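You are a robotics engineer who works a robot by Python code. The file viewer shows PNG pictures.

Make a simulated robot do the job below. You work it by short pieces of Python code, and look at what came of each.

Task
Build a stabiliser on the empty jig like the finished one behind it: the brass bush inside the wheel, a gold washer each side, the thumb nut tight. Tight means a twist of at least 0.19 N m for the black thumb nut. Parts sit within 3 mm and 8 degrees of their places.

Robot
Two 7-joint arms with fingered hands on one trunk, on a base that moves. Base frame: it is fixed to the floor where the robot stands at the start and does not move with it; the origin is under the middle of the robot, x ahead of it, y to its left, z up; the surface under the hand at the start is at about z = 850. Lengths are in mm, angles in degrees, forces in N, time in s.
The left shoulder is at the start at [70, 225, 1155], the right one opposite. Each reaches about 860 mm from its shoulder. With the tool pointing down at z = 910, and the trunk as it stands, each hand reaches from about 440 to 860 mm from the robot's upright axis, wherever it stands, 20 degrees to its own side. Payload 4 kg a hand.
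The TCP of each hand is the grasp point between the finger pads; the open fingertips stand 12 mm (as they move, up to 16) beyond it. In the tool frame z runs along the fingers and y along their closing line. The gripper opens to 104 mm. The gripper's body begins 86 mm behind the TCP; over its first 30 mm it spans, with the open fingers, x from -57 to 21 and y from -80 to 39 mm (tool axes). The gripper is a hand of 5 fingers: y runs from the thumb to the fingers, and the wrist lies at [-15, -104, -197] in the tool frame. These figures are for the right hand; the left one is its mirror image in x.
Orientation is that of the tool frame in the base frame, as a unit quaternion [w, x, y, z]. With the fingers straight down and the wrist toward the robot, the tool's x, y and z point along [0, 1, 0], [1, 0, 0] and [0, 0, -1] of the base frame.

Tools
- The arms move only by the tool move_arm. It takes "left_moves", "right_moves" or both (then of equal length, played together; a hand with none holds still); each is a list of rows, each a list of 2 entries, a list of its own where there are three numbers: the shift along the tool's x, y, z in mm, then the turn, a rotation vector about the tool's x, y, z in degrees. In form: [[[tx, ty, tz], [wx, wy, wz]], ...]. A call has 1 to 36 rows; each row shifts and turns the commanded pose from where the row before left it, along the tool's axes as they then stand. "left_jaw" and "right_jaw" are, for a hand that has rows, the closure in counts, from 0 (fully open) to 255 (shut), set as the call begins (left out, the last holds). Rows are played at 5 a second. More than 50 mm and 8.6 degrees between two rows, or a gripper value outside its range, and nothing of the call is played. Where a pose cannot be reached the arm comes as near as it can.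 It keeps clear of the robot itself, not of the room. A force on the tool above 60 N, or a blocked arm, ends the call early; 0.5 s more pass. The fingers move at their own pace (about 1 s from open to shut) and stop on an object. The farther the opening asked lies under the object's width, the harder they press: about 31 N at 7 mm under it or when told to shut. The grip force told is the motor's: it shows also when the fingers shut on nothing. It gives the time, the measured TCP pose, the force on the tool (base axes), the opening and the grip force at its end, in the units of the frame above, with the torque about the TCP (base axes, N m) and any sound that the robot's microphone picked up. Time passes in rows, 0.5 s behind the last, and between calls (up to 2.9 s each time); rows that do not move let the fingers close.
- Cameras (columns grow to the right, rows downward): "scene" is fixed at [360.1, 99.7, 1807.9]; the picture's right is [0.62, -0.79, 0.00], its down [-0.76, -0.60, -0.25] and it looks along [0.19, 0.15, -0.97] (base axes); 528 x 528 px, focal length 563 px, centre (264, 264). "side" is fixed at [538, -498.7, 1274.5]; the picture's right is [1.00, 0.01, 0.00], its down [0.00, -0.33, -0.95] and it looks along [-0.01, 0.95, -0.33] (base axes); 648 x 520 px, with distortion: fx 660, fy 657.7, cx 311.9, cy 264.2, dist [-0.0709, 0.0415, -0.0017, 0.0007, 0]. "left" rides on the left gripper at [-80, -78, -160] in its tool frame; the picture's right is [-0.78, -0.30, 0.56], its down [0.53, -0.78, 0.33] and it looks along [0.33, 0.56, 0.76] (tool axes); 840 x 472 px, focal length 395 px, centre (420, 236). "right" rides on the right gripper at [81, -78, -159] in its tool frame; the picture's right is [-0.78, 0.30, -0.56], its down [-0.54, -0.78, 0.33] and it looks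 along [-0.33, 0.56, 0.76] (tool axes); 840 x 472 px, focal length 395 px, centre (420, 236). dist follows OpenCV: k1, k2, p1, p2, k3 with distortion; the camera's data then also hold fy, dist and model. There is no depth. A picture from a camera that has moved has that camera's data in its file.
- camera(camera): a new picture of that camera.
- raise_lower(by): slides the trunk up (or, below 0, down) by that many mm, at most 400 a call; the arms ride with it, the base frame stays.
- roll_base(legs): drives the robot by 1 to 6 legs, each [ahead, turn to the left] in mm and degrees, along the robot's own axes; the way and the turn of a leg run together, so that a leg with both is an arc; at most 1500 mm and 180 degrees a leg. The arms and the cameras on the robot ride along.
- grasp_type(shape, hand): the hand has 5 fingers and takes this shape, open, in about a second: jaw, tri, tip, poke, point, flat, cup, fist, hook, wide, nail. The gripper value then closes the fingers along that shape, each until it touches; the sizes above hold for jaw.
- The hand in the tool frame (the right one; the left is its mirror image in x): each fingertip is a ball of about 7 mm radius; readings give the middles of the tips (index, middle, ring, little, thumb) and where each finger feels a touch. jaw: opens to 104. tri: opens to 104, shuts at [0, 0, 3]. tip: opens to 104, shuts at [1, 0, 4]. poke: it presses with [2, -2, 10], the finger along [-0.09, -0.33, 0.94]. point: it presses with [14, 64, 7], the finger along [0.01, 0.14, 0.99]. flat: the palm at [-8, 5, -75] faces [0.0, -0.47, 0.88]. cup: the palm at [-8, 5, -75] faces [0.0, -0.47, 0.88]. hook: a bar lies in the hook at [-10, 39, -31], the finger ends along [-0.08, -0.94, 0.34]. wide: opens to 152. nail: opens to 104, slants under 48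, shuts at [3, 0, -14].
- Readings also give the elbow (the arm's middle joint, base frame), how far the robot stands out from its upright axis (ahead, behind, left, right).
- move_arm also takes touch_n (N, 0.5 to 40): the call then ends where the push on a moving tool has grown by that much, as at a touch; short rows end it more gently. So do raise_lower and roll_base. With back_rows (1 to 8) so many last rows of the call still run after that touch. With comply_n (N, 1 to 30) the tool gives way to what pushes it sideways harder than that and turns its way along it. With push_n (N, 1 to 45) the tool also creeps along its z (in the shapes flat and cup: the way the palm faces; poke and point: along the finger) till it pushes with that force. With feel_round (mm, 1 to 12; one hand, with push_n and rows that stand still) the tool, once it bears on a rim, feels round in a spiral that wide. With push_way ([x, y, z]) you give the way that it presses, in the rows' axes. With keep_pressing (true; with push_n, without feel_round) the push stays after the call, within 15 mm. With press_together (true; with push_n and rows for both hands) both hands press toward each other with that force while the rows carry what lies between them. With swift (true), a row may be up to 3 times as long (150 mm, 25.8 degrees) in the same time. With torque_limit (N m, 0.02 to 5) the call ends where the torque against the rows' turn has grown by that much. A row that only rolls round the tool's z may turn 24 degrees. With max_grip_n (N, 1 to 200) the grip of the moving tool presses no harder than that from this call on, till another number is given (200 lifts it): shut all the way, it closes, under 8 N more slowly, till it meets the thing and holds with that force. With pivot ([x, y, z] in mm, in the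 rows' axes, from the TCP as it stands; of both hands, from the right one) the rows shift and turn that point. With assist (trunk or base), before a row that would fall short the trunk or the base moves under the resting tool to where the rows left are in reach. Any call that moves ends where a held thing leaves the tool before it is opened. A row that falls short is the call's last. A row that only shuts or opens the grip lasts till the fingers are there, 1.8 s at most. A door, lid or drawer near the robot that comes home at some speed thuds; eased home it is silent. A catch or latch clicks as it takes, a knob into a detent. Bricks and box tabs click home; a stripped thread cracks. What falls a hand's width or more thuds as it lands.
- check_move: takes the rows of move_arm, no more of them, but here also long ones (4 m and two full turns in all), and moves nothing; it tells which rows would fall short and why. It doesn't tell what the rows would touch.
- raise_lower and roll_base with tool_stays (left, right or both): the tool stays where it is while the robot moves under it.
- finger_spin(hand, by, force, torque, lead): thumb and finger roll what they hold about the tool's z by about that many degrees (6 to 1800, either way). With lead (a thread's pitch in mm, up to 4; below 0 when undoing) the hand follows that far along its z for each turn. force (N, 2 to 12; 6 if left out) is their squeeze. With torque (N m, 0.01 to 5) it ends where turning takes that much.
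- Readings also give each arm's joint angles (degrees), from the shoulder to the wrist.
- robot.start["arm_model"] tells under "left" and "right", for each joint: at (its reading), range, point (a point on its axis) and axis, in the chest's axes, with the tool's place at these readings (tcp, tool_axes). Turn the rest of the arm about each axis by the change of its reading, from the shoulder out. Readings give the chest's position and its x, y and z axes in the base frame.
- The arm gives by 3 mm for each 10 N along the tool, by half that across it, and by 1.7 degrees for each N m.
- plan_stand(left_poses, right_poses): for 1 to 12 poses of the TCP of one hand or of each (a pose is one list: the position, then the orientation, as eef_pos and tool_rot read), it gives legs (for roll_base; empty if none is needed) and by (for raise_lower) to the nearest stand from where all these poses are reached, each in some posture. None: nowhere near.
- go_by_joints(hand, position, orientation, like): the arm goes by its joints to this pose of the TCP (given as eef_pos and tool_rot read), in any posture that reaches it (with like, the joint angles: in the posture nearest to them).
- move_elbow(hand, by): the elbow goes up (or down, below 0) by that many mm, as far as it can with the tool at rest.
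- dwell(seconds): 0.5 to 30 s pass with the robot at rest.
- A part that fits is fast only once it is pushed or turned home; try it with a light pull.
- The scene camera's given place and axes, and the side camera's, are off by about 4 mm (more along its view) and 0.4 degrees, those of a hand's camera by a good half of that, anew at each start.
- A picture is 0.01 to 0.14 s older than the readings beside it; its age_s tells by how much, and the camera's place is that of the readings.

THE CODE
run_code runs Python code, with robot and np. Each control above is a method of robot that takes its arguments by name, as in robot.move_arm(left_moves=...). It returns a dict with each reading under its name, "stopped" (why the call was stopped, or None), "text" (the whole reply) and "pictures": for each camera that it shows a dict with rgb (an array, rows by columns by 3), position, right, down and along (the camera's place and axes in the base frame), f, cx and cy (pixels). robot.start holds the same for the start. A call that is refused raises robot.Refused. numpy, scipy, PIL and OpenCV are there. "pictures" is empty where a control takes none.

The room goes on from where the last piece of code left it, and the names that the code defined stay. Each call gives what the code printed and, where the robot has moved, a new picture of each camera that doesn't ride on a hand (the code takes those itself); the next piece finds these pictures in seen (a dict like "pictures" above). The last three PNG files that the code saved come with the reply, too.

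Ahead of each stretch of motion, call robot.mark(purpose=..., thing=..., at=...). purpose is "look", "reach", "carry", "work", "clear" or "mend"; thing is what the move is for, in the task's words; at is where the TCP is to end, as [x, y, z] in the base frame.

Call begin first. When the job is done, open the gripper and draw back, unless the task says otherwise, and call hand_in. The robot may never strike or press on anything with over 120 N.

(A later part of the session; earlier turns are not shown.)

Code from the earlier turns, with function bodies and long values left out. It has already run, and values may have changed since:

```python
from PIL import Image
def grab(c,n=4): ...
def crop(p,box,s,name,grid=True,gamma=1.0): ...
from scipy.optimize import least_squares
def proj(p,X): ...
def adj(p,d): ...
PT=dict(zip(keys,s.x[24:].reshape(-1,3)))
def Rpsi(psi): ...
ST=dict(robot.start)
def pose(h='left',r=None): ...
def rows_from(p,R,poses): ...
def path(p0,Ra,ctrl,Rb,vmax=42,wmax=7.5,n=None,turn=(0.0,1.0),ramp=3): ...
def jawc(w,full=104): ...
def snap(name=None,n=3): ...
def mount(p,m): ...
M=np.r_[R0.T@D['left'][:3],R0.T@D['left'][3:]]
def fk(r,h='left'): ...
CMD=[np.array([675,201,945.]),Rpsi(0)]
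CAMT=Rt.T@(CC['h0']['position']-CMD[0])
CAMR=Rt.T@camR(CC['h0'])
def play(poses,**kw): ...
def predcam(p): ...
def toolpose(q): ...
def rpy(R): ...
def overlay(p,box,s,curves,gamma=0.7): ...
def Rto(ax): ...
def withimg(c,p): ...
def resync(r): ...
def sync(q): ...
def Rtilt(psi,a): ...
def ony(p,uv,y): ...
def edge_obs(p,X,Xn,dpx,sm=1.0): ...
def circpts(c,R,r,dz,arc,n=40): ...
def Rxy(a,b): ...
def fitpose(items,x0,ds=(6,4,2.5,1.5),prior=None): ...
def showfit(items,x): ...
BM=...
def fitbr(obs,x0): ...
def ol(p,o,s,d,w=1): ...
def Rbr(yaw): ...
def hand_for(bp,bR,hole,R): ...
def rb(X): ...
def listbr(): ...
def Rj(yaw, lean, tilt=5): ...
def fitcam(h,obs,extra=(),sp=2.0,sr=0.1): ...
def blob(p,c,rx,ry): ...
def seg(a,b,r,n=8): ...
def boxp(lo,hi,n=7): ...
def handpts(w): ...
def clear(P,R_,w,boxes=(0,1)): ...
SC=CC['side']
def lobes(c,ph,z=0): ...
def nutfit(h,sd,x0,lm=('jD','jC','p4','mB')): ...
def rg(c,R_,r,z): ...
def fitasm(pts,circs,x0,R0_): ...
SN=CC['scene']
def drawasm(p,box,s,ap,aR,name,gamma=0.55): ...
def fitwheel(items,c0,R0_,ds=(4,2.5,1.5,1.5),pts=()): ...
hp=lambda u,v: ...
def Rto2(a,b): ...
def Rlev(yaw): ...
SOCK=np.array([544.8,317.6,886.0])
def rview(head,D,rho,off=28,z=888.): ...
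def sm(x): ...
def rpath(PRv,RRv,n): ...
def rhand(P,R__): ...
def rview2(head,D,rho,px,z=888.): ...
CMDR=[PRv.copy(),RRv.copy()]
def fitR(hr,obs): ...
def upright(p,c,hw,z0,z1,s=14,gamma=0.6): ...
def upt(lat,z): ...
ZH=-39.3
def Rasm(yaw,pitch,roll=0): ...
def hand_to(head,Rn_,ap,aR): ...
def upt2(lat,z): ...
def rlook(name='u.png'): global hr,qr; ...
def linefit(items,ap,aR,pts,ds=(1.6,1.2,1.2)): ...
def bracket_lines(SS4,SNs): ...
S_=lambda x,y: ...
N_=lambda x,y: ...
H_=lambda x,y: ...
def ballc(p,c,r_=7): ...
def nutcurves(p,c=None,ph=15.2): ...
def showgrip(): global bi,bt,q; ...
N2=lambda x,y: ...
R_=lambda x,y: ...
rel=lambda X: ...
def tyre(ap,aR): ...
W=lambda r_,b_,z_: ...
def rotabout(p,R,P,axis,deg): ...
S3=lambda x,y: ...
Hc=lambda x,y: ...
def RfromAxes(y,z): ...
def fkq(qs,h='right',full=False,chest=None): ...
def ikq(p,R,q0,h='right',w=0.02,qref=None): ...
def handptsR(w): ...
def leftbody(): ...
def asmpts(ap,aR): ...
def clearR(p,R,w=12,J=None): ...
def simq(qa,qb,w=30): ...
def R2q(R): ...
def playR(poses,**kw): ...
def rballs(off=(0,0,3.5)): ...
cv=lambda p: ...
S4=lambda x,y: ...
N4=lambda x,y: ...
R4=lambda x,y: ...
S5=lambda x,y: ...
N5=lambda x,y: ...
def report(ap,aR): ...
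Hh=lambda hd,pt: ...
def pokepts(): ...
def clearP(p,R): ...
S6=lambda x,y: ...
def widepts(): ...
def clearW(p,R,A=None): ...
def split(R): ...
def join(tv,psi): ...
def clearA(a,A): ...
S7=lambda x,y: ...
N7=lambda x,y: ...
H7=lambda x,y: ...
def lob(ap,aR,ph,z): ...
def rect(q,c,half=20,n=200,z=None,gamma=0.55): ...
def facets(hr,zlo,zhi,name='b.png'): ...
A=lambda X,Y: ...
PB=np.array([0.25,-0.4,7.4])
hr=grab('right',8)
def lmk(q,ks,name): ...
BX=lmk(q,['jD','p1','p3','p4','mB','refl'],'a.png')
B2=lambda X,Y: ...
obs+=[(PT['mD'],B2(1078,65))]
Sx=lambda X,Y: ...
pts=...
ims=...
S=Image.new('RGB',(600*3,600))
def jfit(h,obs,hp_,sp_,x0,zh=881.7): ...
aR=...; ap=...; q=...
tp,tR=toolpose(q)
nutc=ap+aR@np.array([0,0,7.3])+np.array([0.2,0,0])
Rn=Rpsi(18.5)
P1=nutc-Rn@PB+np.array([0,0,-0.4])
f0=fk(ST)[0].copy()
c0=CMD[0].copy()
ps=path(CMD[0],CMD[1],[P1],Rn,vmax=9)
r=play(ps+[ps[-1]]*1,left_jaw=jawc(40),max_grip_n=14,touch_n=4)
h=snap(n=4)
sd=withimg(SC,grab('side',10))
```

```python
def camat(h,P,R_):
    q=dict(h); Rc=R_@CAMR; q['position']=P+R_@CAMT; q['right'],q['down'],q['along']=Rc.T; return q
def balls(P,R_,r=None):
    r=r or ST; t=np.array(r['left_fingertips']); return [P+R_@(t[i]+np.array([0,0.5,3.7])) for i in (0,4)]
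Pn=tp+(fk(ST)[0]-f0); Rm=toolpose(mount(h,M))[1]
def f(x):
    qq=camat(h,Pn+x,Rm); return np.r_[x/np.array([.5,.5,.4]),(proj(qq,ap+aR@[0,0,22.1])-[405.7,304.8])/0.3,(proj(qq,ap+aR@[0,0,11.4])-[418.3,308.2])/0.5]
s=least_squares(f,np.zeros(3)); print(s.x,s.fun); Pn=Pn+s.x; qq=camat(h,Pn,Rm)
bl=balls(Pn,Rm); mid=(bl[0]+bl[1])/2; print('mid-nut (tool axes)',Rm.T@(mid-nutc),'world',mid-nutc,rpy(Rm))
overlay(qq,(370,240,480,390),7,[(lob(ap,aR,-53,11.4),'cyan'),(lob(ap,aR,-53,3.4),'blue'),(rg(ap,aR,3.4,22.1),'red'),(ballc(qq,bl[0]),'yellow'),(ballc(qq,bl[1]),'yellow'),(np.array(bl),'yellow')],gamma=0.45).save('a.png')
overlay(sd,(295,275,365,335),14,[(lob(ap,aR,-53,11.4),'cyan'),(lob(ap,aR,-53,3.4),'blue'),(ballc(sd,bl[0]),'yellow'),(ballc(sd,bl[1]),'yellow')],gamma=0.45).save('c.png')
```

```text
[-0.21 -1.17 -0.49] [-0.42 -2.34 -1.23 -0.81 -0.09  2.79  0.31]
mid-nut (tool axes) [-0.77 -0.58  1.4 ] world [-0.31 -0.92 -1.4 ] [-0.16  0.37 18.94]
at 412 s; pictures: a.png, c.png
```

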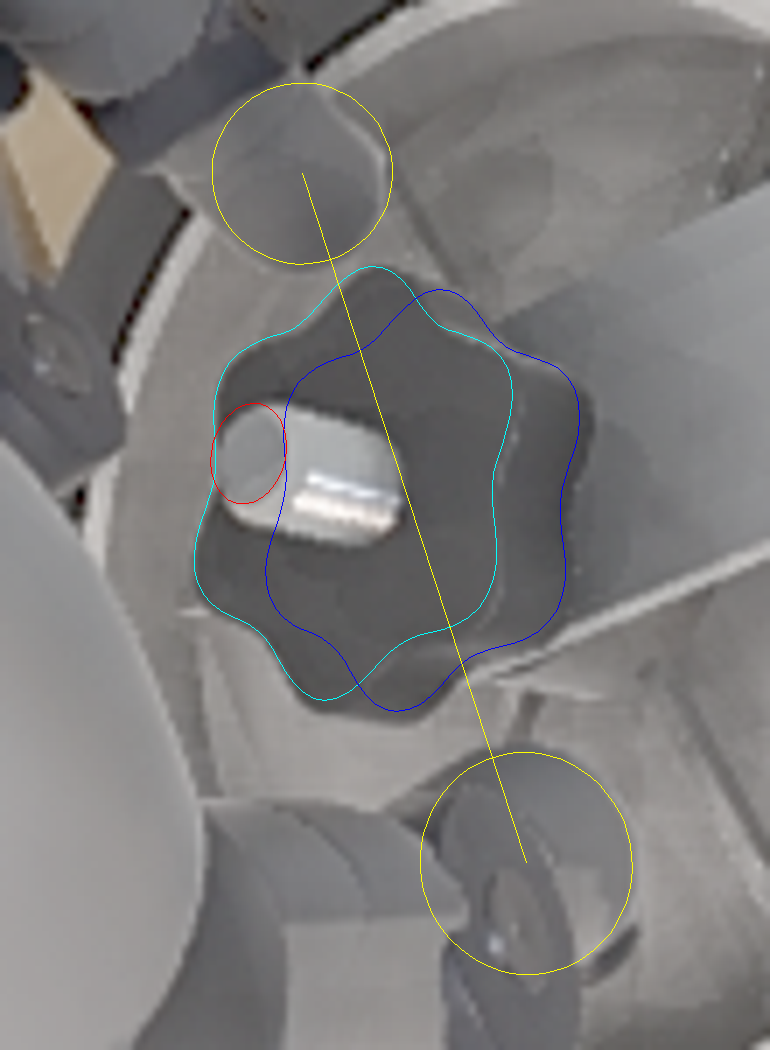

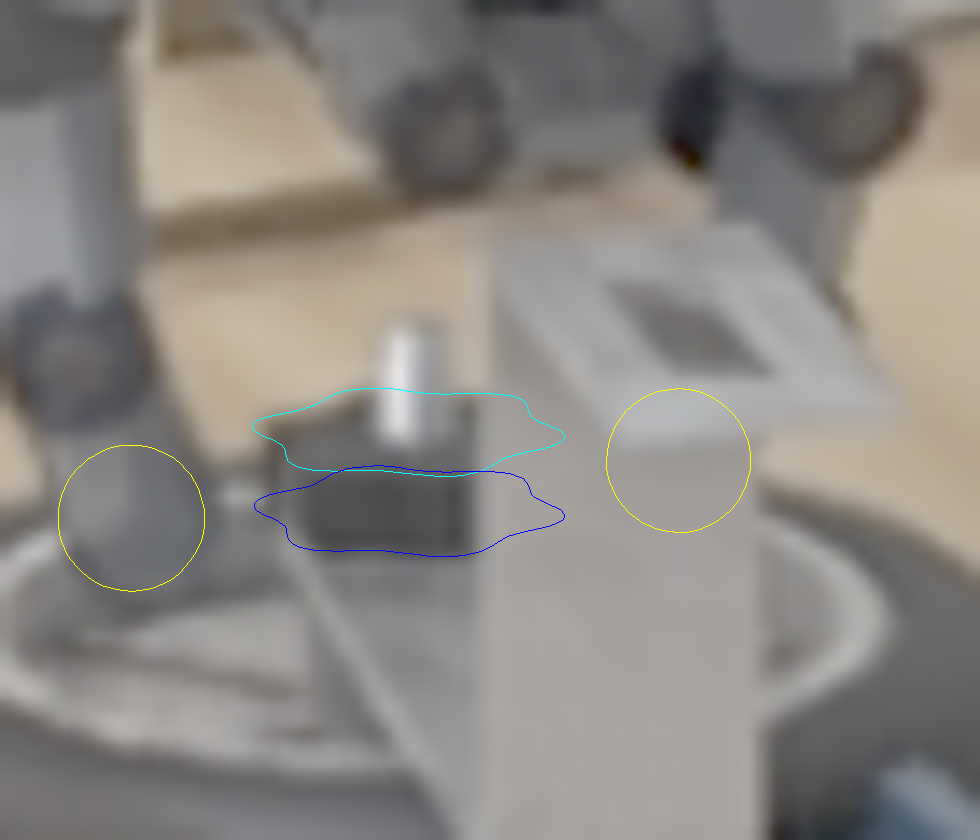

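```python
P=CMD[0]+np.array([0.35,0.45,1.1])
r=play([(P,CMD[1])]*2,left_jaw=jawc(31),max_grip_n=14)
r=play([(P,CMD[1])]*4,left_jaw=jawc(20),max_grip_n=14)
h=snap(n=4); sd=withimg(SC,grab('side',10))
crop(h,(340,220,500,400),5,'a.png',gamma=0.5)
drawasm(sd,(270,265,400,350),9,ap,aR,'c.png')
```

```text
t 413.3 stop None | pos [545.7 322.1 934.5] rpy [-0.11  0.35 18.96] F [0.2, -0.2, -0.6] T [0.0, -0.02, -0.04] w 29.6 gf 7.6
    left_fingertips: [[-0.1, 21.7, 3.8], [9.5, -4.0, -49.7], [24.7, -6.8, -56.2], [35.8, -7.8, -63.2], [-0.2, -22.3, 3.8]]
    left_touch: [[-0.4, 14.8, 4.2], -, -, -, [-0.2, -17.9, 2.9]]
    left joints allow a turn about the tool's z of: [210.0, -120.0]
   cmd [545.12 322.79 935.65] fk [545.34 321.75 936.02]
t 414.4 stop None | pos [545.7 322.4 934.5] rpy [-0.33  0.47 18.55] F [1.0, -0.2, -0.3] T [0.02, 0.0, 0.0] w 27.9 gf 5.3
    left_mean force: [-0.18, 0.0, 0.2]
    left_fingertips: [[-0.4, 19.3, 4.4], [9.0, -2.5, -59.6], [24.0, -6.5, -64.1], [37.7, -5.6, -70.3], [-0.1, -21.7, 2.8]]
    left_touch: [[-1.0, 14.7, 4.0], -, -, -, [0.0, -16.2, 3.6]]
    left joints allow a turn about the tool's z of: [210.0, -120.0]
   cmd [545.12 322.79 935.65] fk [545.44 322.56 936.09]
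at 414 s; pictures: scene, side, a.png, c.png
```

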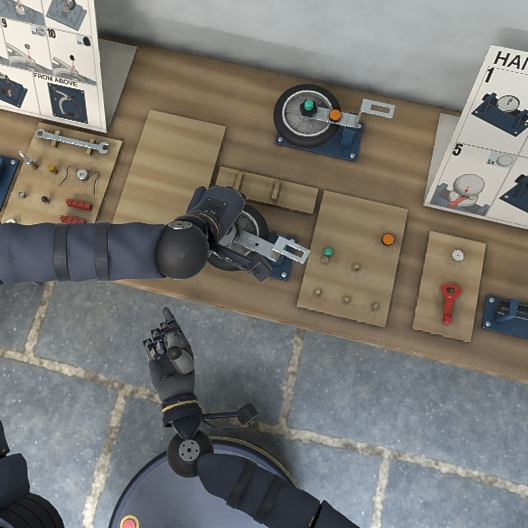

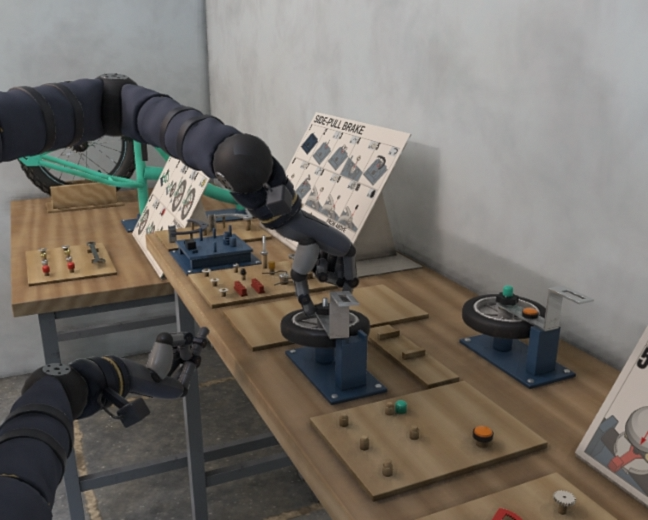

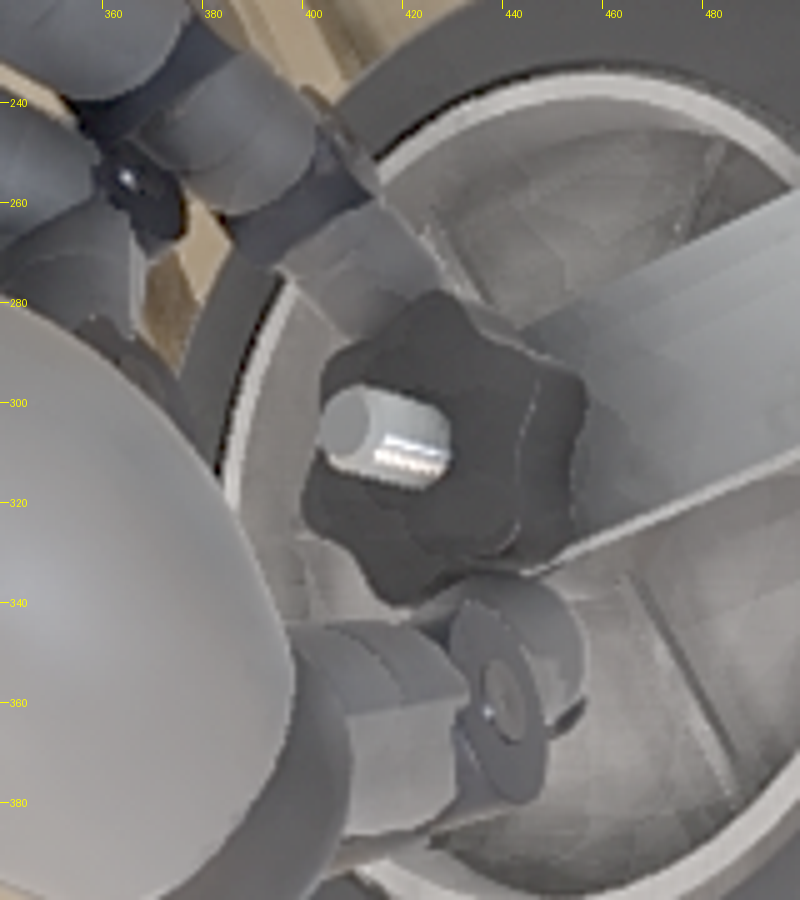

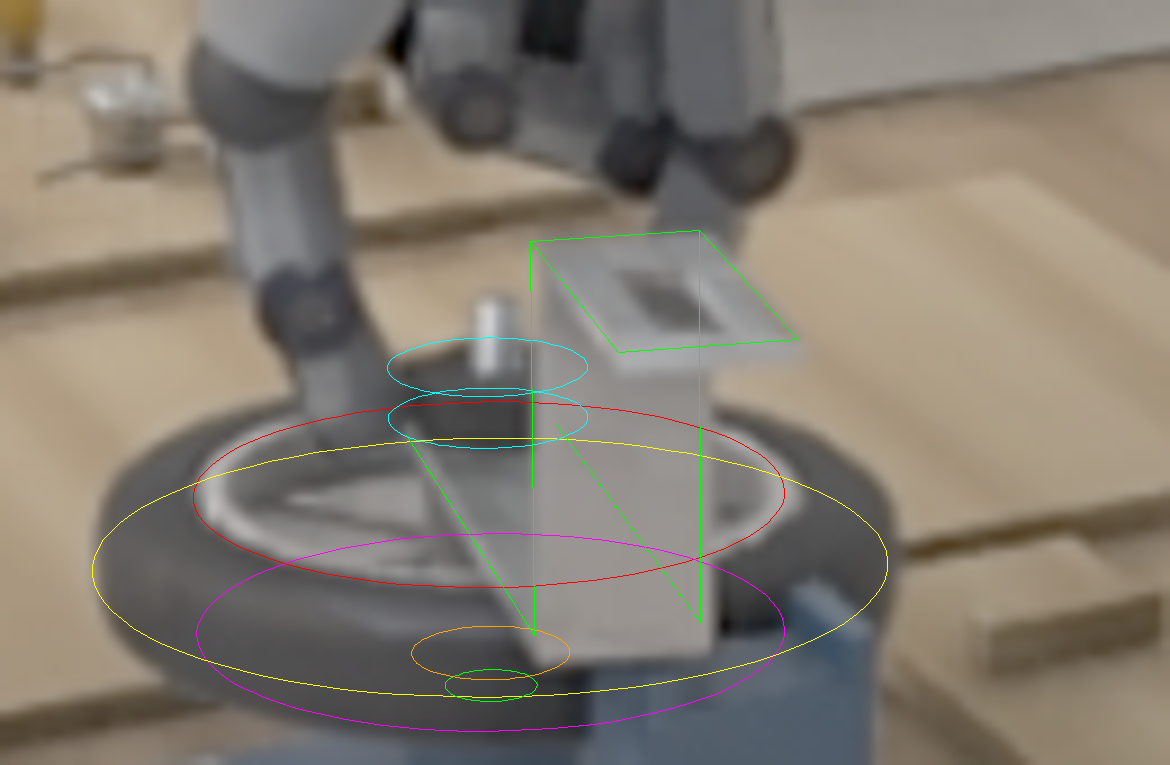

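```python
P=CMD[0]+np.array([-0.3,-0.1,0])
r=play([(P,CMD[1])]*3,left_jaw=jawc(12),max_grip_n=14)
```

```text
t 415.2 stop None | pos [545.8 322.4 934.4] rpy [-0.17  0.44 18.55] F [-0.2, 0.6, -0.3] T [-0.02, 0.0, 0.02] w 28.5 gf 6.4
    left_mean force: [0.32, 0.39, -0.1]
    left_fingertips: [[-0.4, 19.3, 4.4], [9.0, -2.5, -59.6], [24.7, -4.6, -65.5], [37.3, -5.6, -70.8], [-0.1, -21.7, 2.8]]
    left_touch: [[-1.1, 15.0, 3.5], -, -, -, [-0.5, -15.7, 2.8]]
    left joints allow a turn about the tool's z of: [210.0, -120.0]
   cmd [544.82 322.69 935.65] fk [545.14 322.56 935.26]
at 415 s; pictures: scene, side
```

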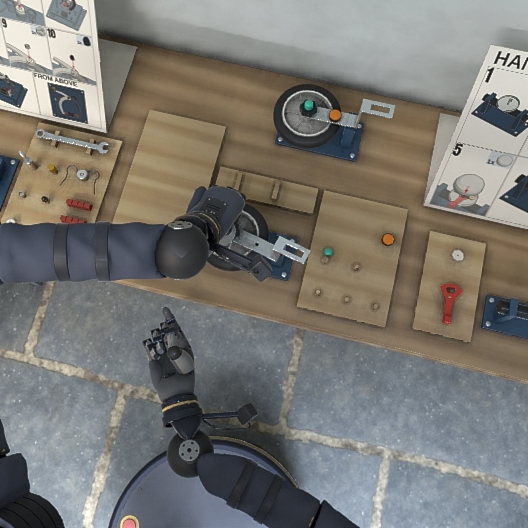

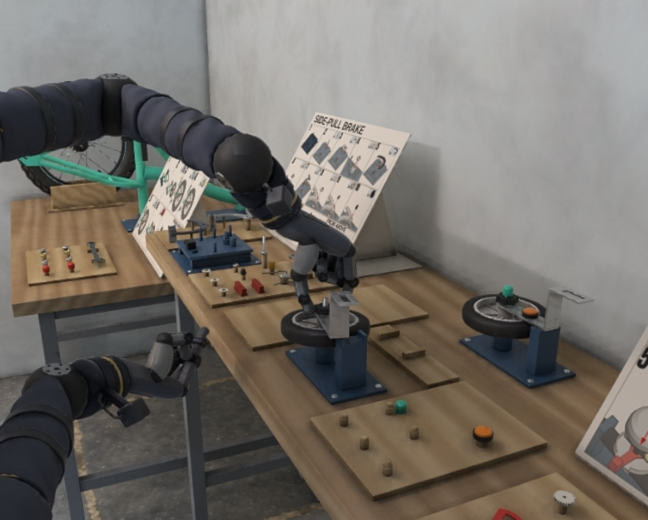

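```python
def turnrows(psi0,psi1,n,dxyz=(0,0,0)):
    c=CMD[0]+CMD[1]@PB; out=[]
    for i in range(n):
        f=(i+1)/n; R_n=Rpsi(psi0+(psi1-psi0)*f); out.append((c+np.array(dxyz)*f-R_n@PB,R_n))
    return out
def look(ap=None,aR=None):
    global h,sd,hr
    h=snap(n=4); sd=withimg(SC,grab('side',10)); hr=grab('right',8)
    crop(h,(340,60,720,420),3,'a.png',gamma=0.55)
    upright(hr,SOCK,25,883,905,s=20,gamma=0.7)[0].save('b.png')
    crop(sd,(270,265,400,350),9,'c.png',gamma=0.6)
robot.mark(purpose='mend',thing='bracket foot into the rest',at=[float(v) for v in CMD[0]])
ps=turnrows(18.5,33.5,6,(-0.9,-0.3,-0.6))
r=play(ps+[ps[-1]]*2,torque_limit=0.14)
look()
```

```text
t 417.1 stop None | pos [544.1 321.1 935.3] rpy [ 0.1   0.05 33.28] F [-0.4, -1.0, -0.2] T [0.03, 0.01, -0.08] w 27.1 gf 14.0
    left_mean force: [-0.14, -0.34, 0.38]
    left_fingertips: [[0.3, 18.9, 4.2], [9.0, -2.5, -59.6], [24.7, -4.6, -65.5], [37.3, -5.6, -70.8], [1.3, -21.9, 2.5]]
    left_touch: [[-0.1, 15.0, 3.1], -, -, -, [1.3, -17.3, 3.3]]
    left joints allow a turn about the tool's z of: [230.0, -100.0]
   cmd [543.94 322.51 935.05] fk [544.57 321.58 935.72]
at 417 s; pictures: scene, side, a.png, b.png, c.png
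```

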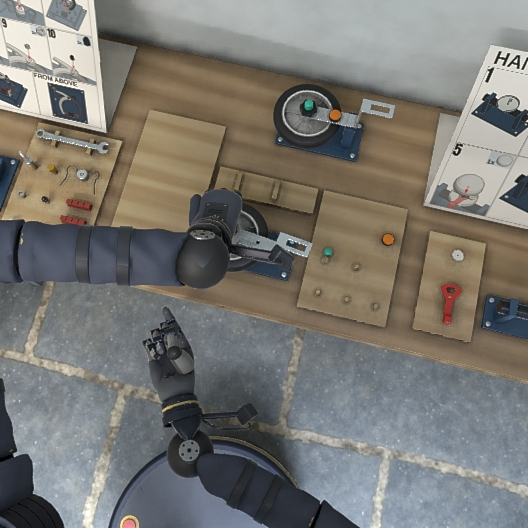

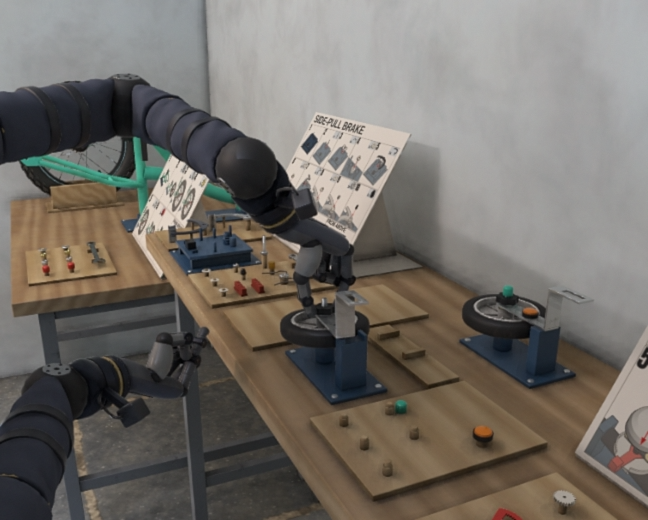

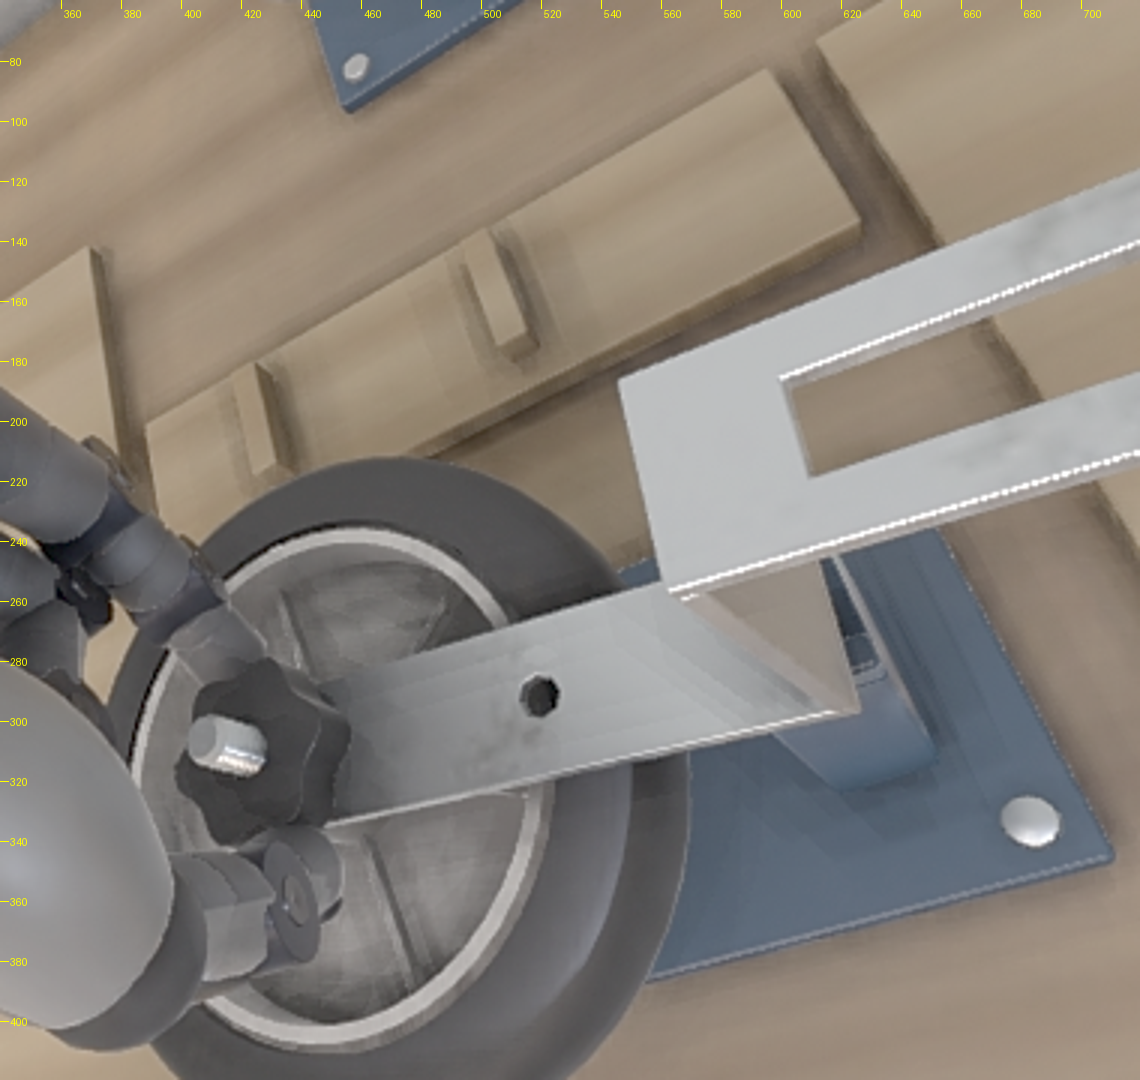

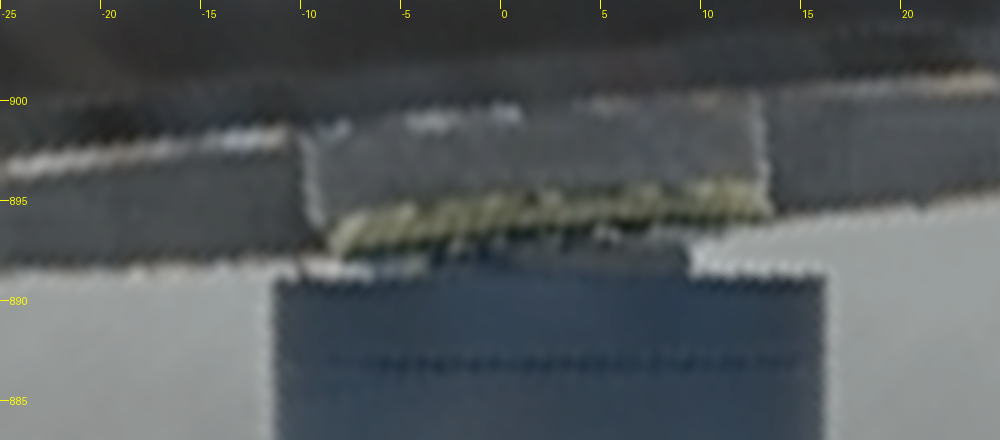

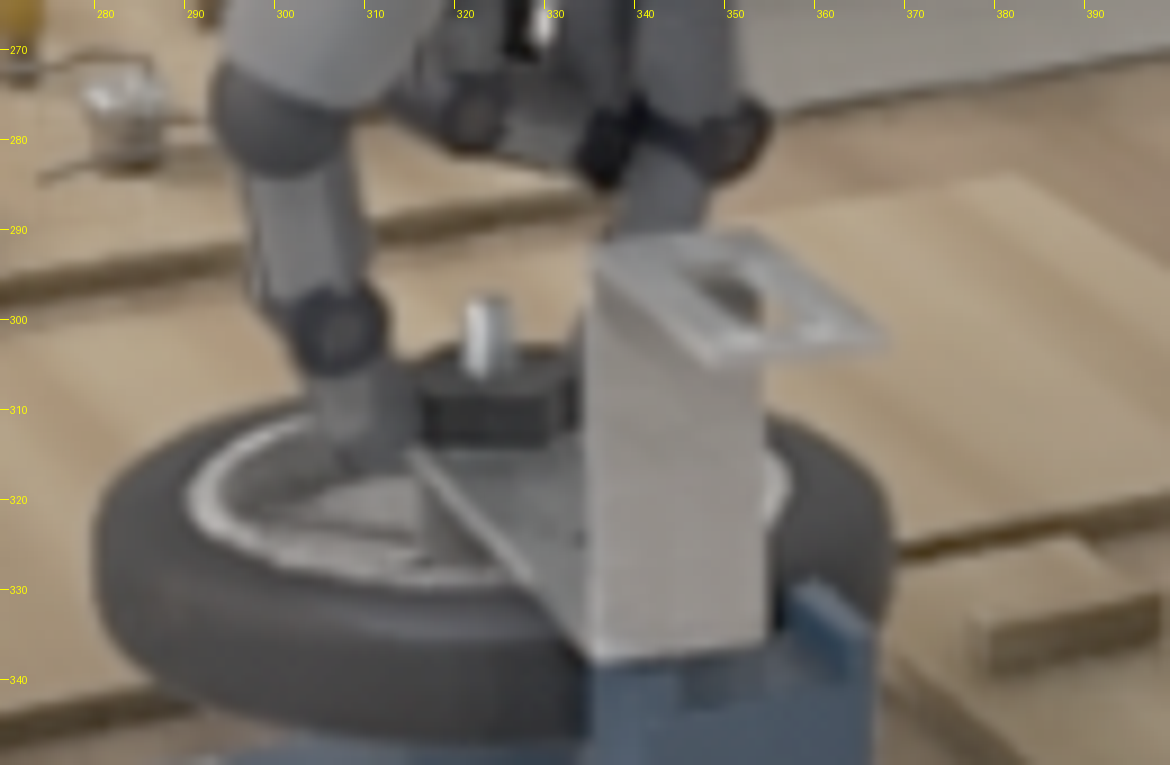

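```python
ps=turnrows(33.5,44.5,6,(-0.3,-0.1,-0.4))
r=play(ps+[ps[-1]]*2,torque_limit=0.14)
look()
```

```text
t 418.8 stop None | pos [543.6 321.5 935.2] rpy [ 0.02  0.26 44.35] F [0.4, -0.4, -0.2] T [-0.03, 0.04, -0.08] w 27.1 gf 13.9
    left_mean force: [-0.16, 0.17, 0.22]
    left_fingertips: [[-1.2, 18.9, 4.5], [9.0, -2.5, -59.6], [24.7, -4.6, -65.5], [37.3, -5.6, -70.8], [1.3, -21.9, 2.5]]
    left_touch: [[-0.3, 14.9, 3.1], -, -, -, [1.6, -16.3, 3.5]]
    left joints allow a turn about the tool's z of: [240.0, -90.0]
   cmd [543.63 322.5  934.65] fk [543.83 323.39 933.43]
at 419 s; pictures: scene, side, a.png, b.png, c.png
```

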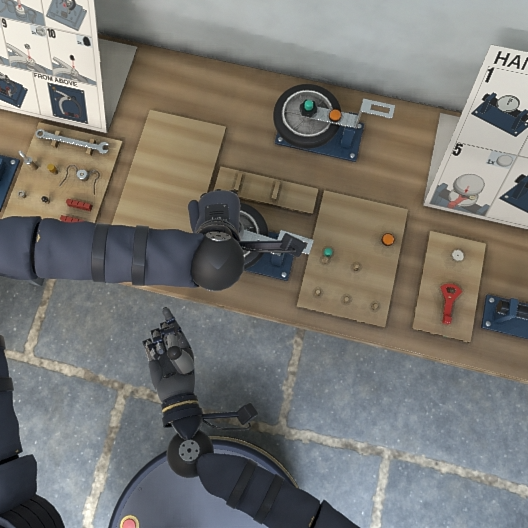

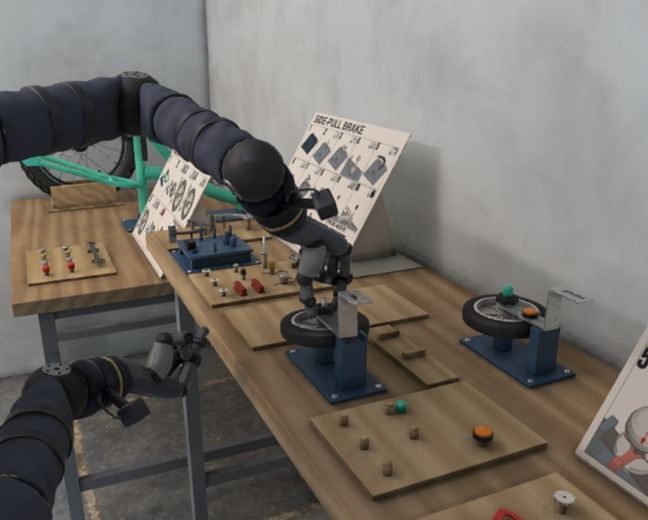

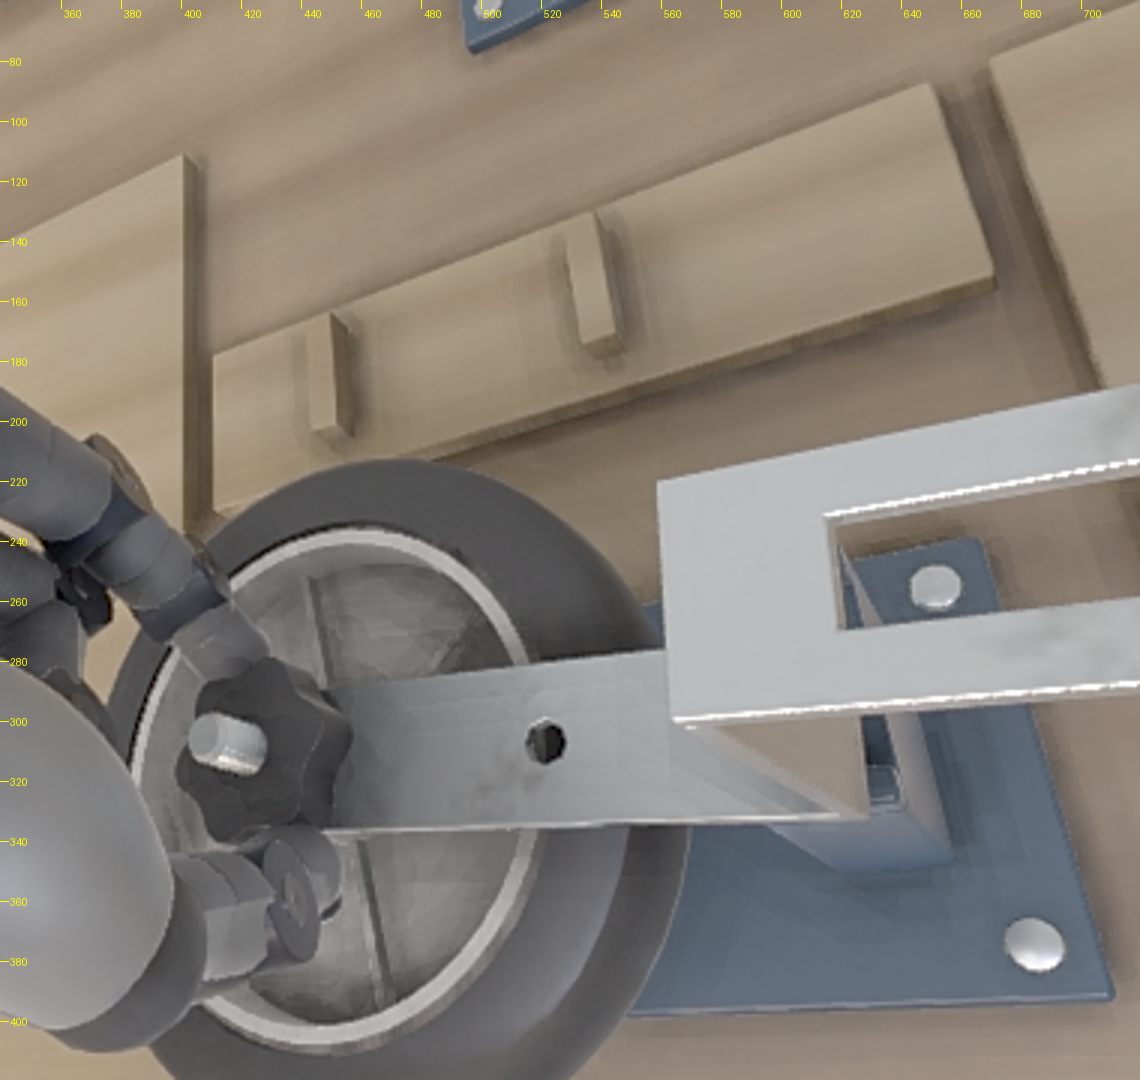

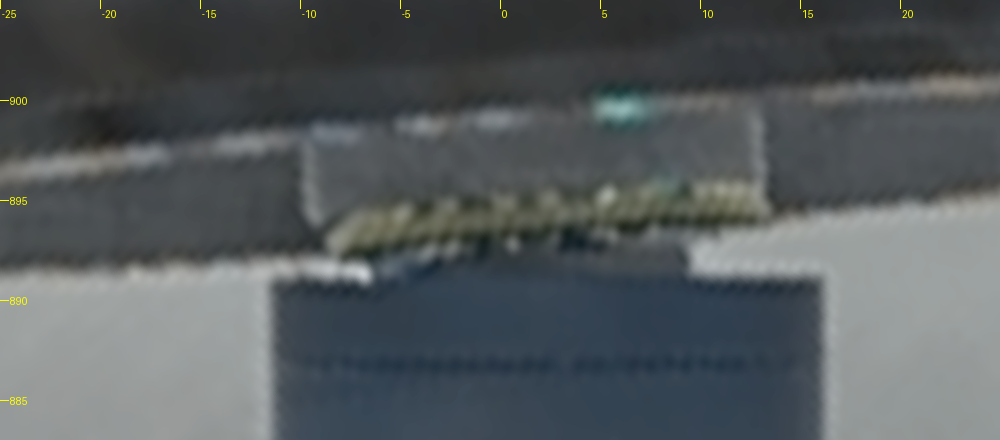

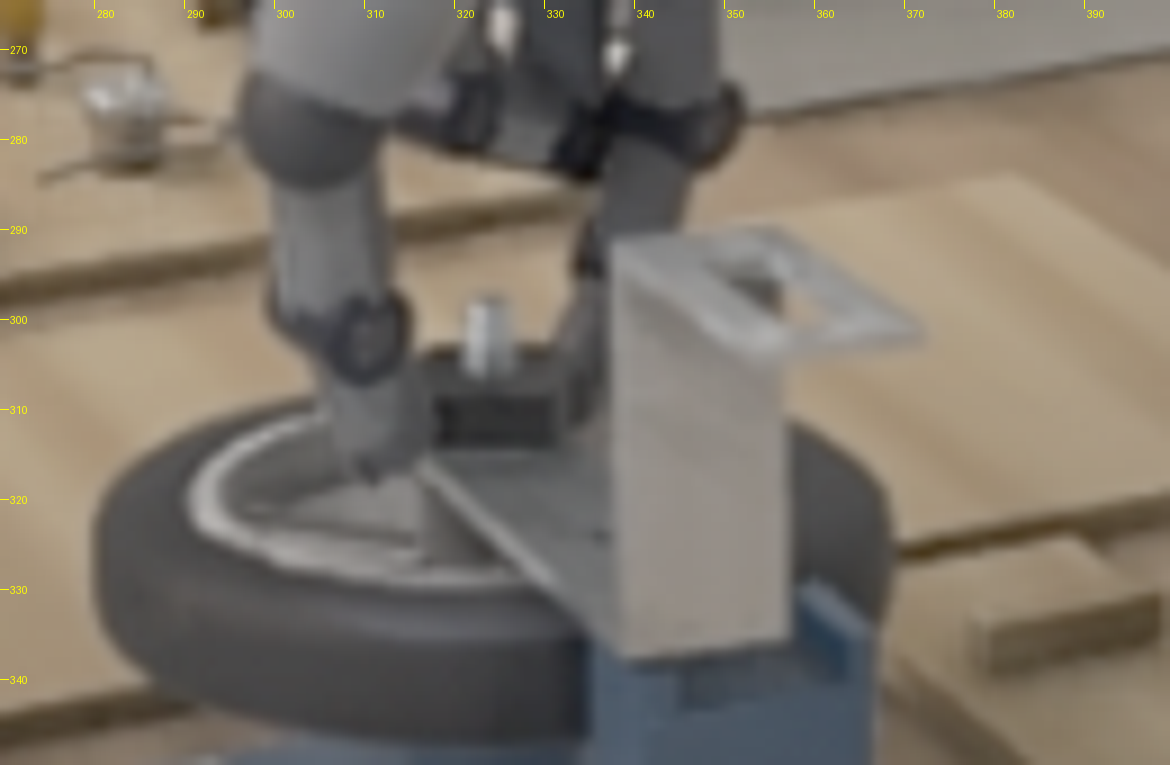

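```python
A=lambda X,Y: np.array([340+X/3-0.5,60+Y/3-0.5]); Sx=lambda X,Y: np.array([270+X/9-0.5-0.3,265+Y/9-0.5])
obs=[(PT['jD'],A(1035,944)),(PT['jC'],A(935,587)),(PT['mB'],A(488,5))]
q,ap,aR=jfit(h,obs,[('tBL',A(657,482),1),('tFL',A(670,717),1),('S',A(546,742),1),((0,0,22.1),A(205,737),1)],[('tFL',Sx(613,241),.7),('tBR',Sx(925,328),.7),((0,0,22.1),Sx(487,303),1)],[-70,-5,0])
report(ap,aR); tp,tR=toolpose(q); print(tp,rpy(tR))
drawasm(sd,(270,265,400,350),9,ap,aR,'c.png')
overlay(q,(380,255,470,365),8,[(lob(ap,aR,-44,11.4),'cyan'),(rg(ap,aR,3.4,22.1),'red')]+[(ballc(q,b_),'yellow') for b_ in balls(tp,tR)],gamma=0.4).save('b.png')
# where is the right fingertip in my frame?
sn=withimg(SN,grab('scene',6)); pr,Rr=pose('right'); tipR=pr+Rr@np.array([1.7,0.4,3.1]); print(tipR,proj(sd,tipR),proj(sn,tipR))
S=Image.new('RGB',(1200,600))
for j,p_ in enumerate((sd,sn)):
    uv=proj(p_,tipR); b=(int(uv[0])-25,int(uv[1])-25,int(uv[0])+25,int(uv[1])+25); print(b)
    S.paste(overlay(p_,b,12,[(ballc(p_,tipR),'yellow')],gamma=0.5),(600*j,0))
S.save('a.png')
```

```text
[ -0.28   0.43  -0.04  -0.02   0.03  -0.07 -71.19  -5.7   -0.57   0.06   0.03  -0.17] [-0.9 -0.3  0.9 -0.7  1.3  0.8 -0.2 -0.4  0.4  0.5 -0.1  0.8 -2.2 -0.2  0.6 -0.2  1.  -0.4  0.9 -0.1]
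nut [543.8 322.1 927.9] [ -4.5   1.  927.9]
headbot [544.9 317.6 881.5] [  0.1   0.  881.5]
washer [544.7 318.1 886.8] [ -0.5   0.1 886.8]
wheelc [544.4 319.5 901.7] [ -1.9   0.4 901.7]
bolttop [543.5 323.5 942.6] [ -5.9   1.3 942.6]
footF [561.9 232.6 926.7] [ 84.4 -19.8 926.7]
footB [583.9 240.  926.5] [ 86.8   3.3 926.5]
tabend [598.7 198.4 987.1] [130.8  -0.6 987.1]
com [549.6 304.4 912.4] [ 14.   -1.1 912.4]
low [-51.5  10.8 885.6] high [ 47.65  -9.94 917.86] rmax [ 59.08   0.64 904.7 ]
pillar gap 10.923725480964954 [ 59.08   0.64 904.7 ]
axis rb [-0.1   0.02  1.  ] tilt 5.723992064978116 x [ 0.99 -0.1   0.1 ]
[544.29 322.1  933.93] [-0.12  0.3  44.33]
[378.75 325.93 894.76] [203.99 328.94] [166.12 311.54]
(178, 303, 228, 353)
(141, 286, 191, 336)
at 419 s; pictures: c.png, b.png, a.png
```

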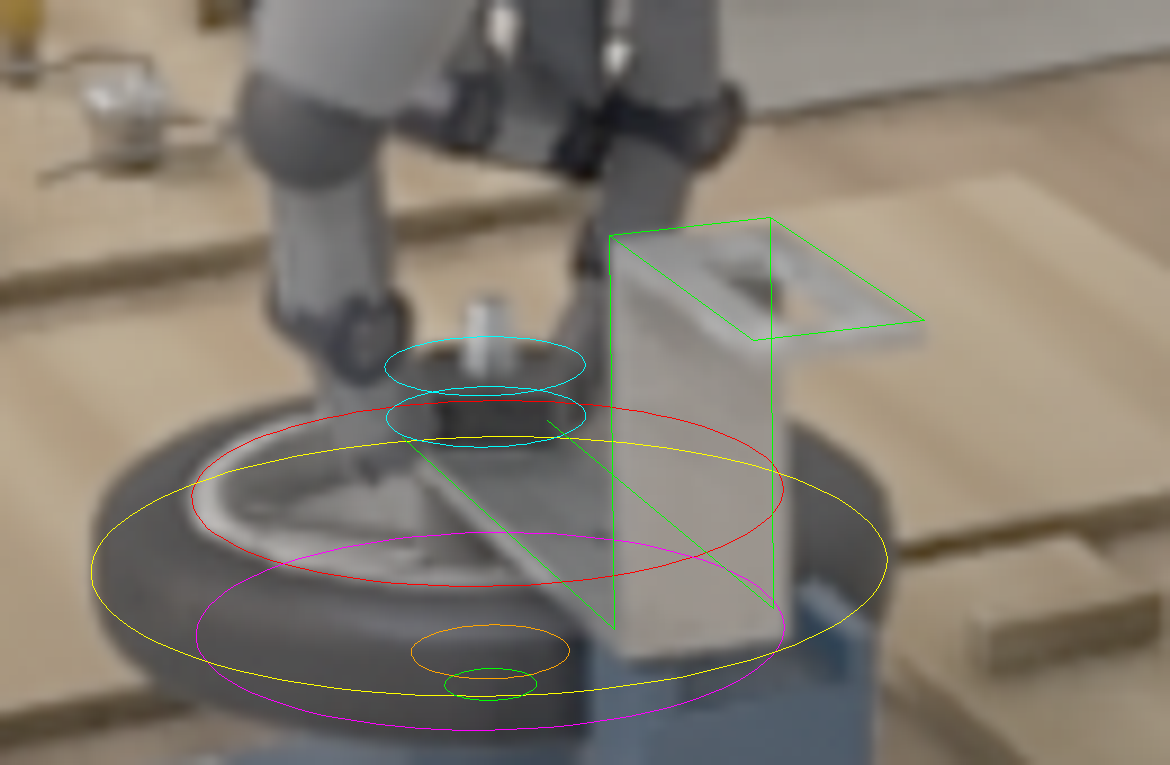

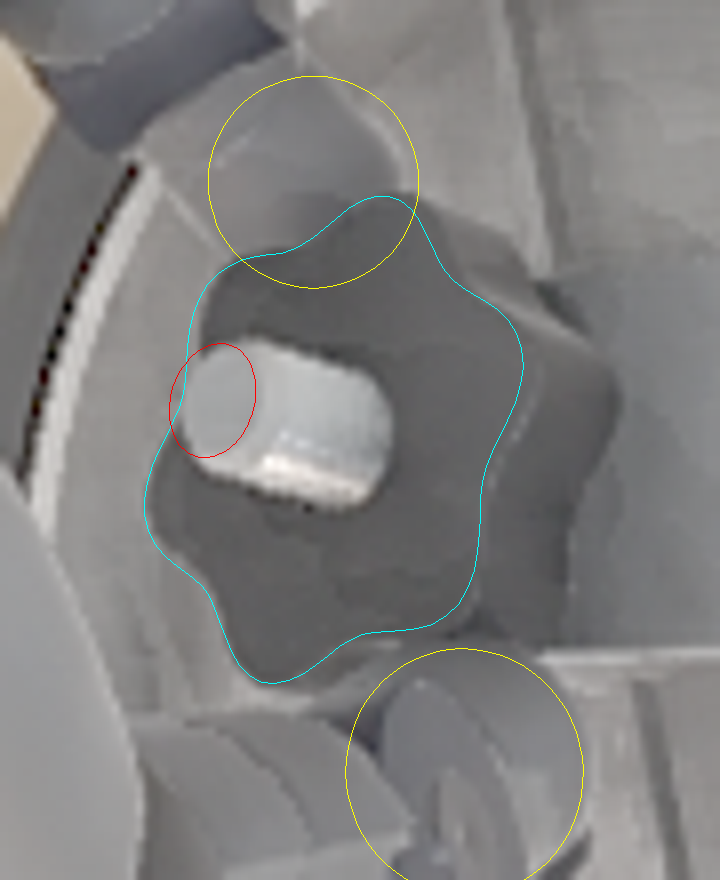

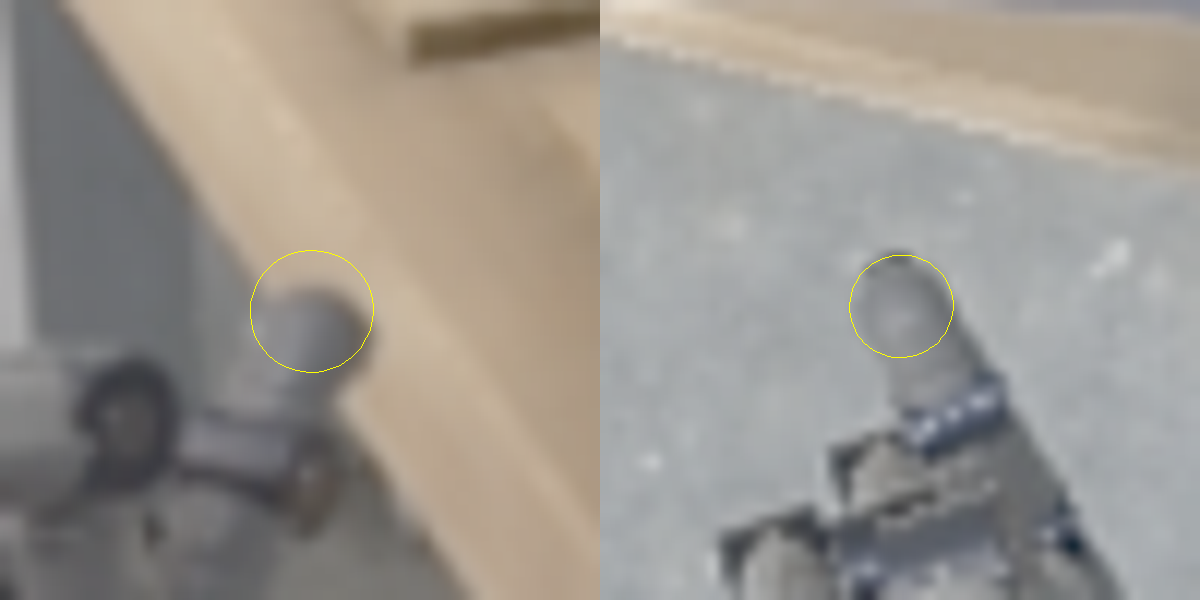

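```python
nb=aR[:,1].copy(); nb[2]=0; nb/=np.linalg.norm(nb)
C0=ap+aR@np.array([88.5,-18.6,19]); tip0=tipR+np.array([0,1,-4.5]); offR=tip0-CMDR[0]
Pa=C0-8*nb-offR; print(C0,rel(C0),Pa)
ps=path(CMDR[0],CMDR[1],[W(20,-150,945)-offR,C0-60*nb-offR,Pa],CMDR[1],vmax=32)
bx=np.array([[x,y,z] for x in np.linspace(-58,23,7) for y in np.linspace(-55,41,7) for z in np.linspace(-129,-35,5)])
def clrR(P):
    X=P+offR-CMDR[1]@np.array([1.7,0.4,3.1])+bx@CMDR[1].T; Rb_=np.array([rel(x) for x in X])
    bench=np.hypot(np.maximum(-92-Rb_[:,1],0),np.maximum(Rb_[:,2]-854,0)).min()
    wheel=np.hypot(np.maximum(np.hypot(Rb_[:,0],Rb_[:,1])-64,0),np.maximum(np.abs(Rb_[:,2]-902)-17,0)).min()
    rest=np.linalg.norm(np.maximum(np.maximum(np.array([70,-18,850])-Rb_,Rb_-np.array([88,18,925])),0),axis=1).min()
    peg=min(np.linalg.norm(X-PT[k],axis=1).min() for k in('p1','p2','p4'))
    return np.round([bench,wheel,rest,peg])
for p_,_ in ps+[(Pa+17*nb,0)]: print(np.round(rel(p_+offR)),clrR(p_))
print(robot.check_move(right_moves=rows_from(CMDR[0],CMDR[1],ps+[(Pa+17*nb,CMDR[1])]))['text'].split('\n')[0])
```

```text
[554.33 233.88 948.51] [ 80.09 -26.18 948.51] [540.3  228.84 946.88]
[ -72. -147.  893.] [ 56. 101. 174. 227.]
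[ -58. -147.  901.] [ 56.  94. 164. 214.]
[ -34. -144.  913.] [ 53.  85. 148. 192.]
[  -6. -136.  925.] [ 48.  75. 128. 164.]
[  20. -123.  935.] [ 42.  68. 108. 136.]
[  43. -104.  942.] [ 37.  62.  87. 107.]
[ 63. -80. 946.] [29. 51. 63. 78.]
[ 74. -56. 948.] [19. 37. 41. 56.]
[ 78. -40. 948.] [ 9. 25. 29. 43.]
[ 79. -34. 949.] [ 8. 20. 25. 38.]
[ 81. -17. 949.] [ 0.  6. 11. 29.]
every row is in reach
at 419 s; pictures: scene, side
```

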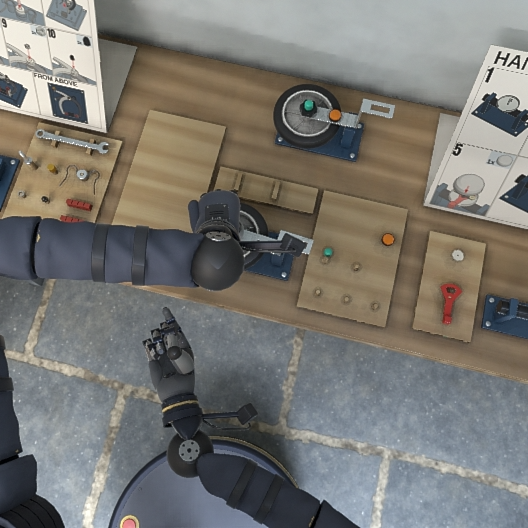

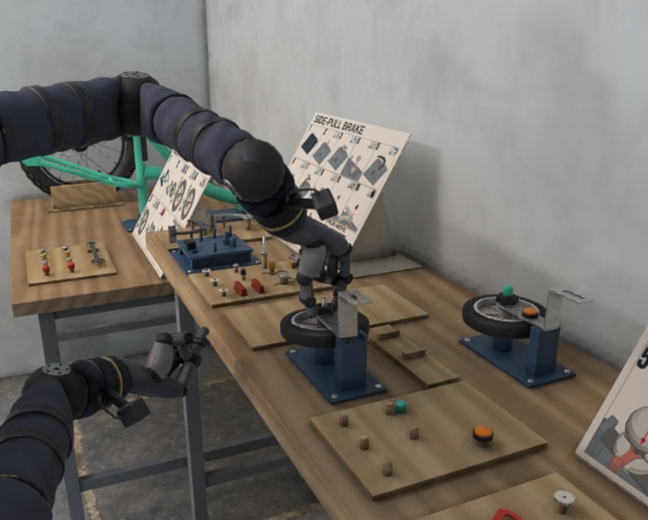

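```python
C0=ap+aR@np.array([88.5,-18.6,30]); Pa=C0-8*nb-offR
ps=path(CMDR[0],CMDR[1],[W(20,-150,955)-offR,C0-60*nb-offR,Pa],CMDR[1],vmax=32); print(clrR(Pa+17*nb),len(ps))
robot.mark(purpose='mend',thing='bracket foot into the rest',at=[float(v) for v in Pa+16*nb])
r=playR(ps+[ps[-1]])
sd=withimg(SC,grab('side',10)); sn=withimg(SN,grab('scene',6)); h=snap(n=4); q['rgb']=h['rgb']
tipn=CMDR[0]+offR
overlay(sd,(290,265,400,350),10,[(ballc(sd,tipn),'yellow')],gamma=0.55).save('c.png')
overlay(q,(500,220,760,470),4,[(ballc(q,tipn),'yellow'),(np.array([C0-8*nb,C0+7*nb]),'red')],gamma=0.55).save('a.png')
overlay(sn,(230,220,320,300),12,[(ballc(sn,tipn),'yellow'),(np.array([C0-8*nb,C0+7*nb]),'red')],gamma=0.55).save('b.png')
```

```text
[ 8.  6. 10. 30.] 10
t 421.3 stop None | pos [542.5 229.6 962.3] rpy [176.2   61.93  51.44] F [0.0, -0.2, -0.5] T [0.01, 0.02, -0.02] w 0.0 gf 0.1
    right_fingertips: [[1.7, 0.4, 3.1], [-9.2, -3.8, -47.9], [-24.9, -6.9, -55.5], [-36.8, -9.3, -62.0], [6.3, -2.5, -40.7]]
    right joints allow a turn about the tool's z of: [130.0, -100.0]
   cmdR [540.06 229.91 957.83] left F [-1.5, 0.5, 0.8] None
at 421 s; pictures: scene, side, c.png, a.png, b.png
```

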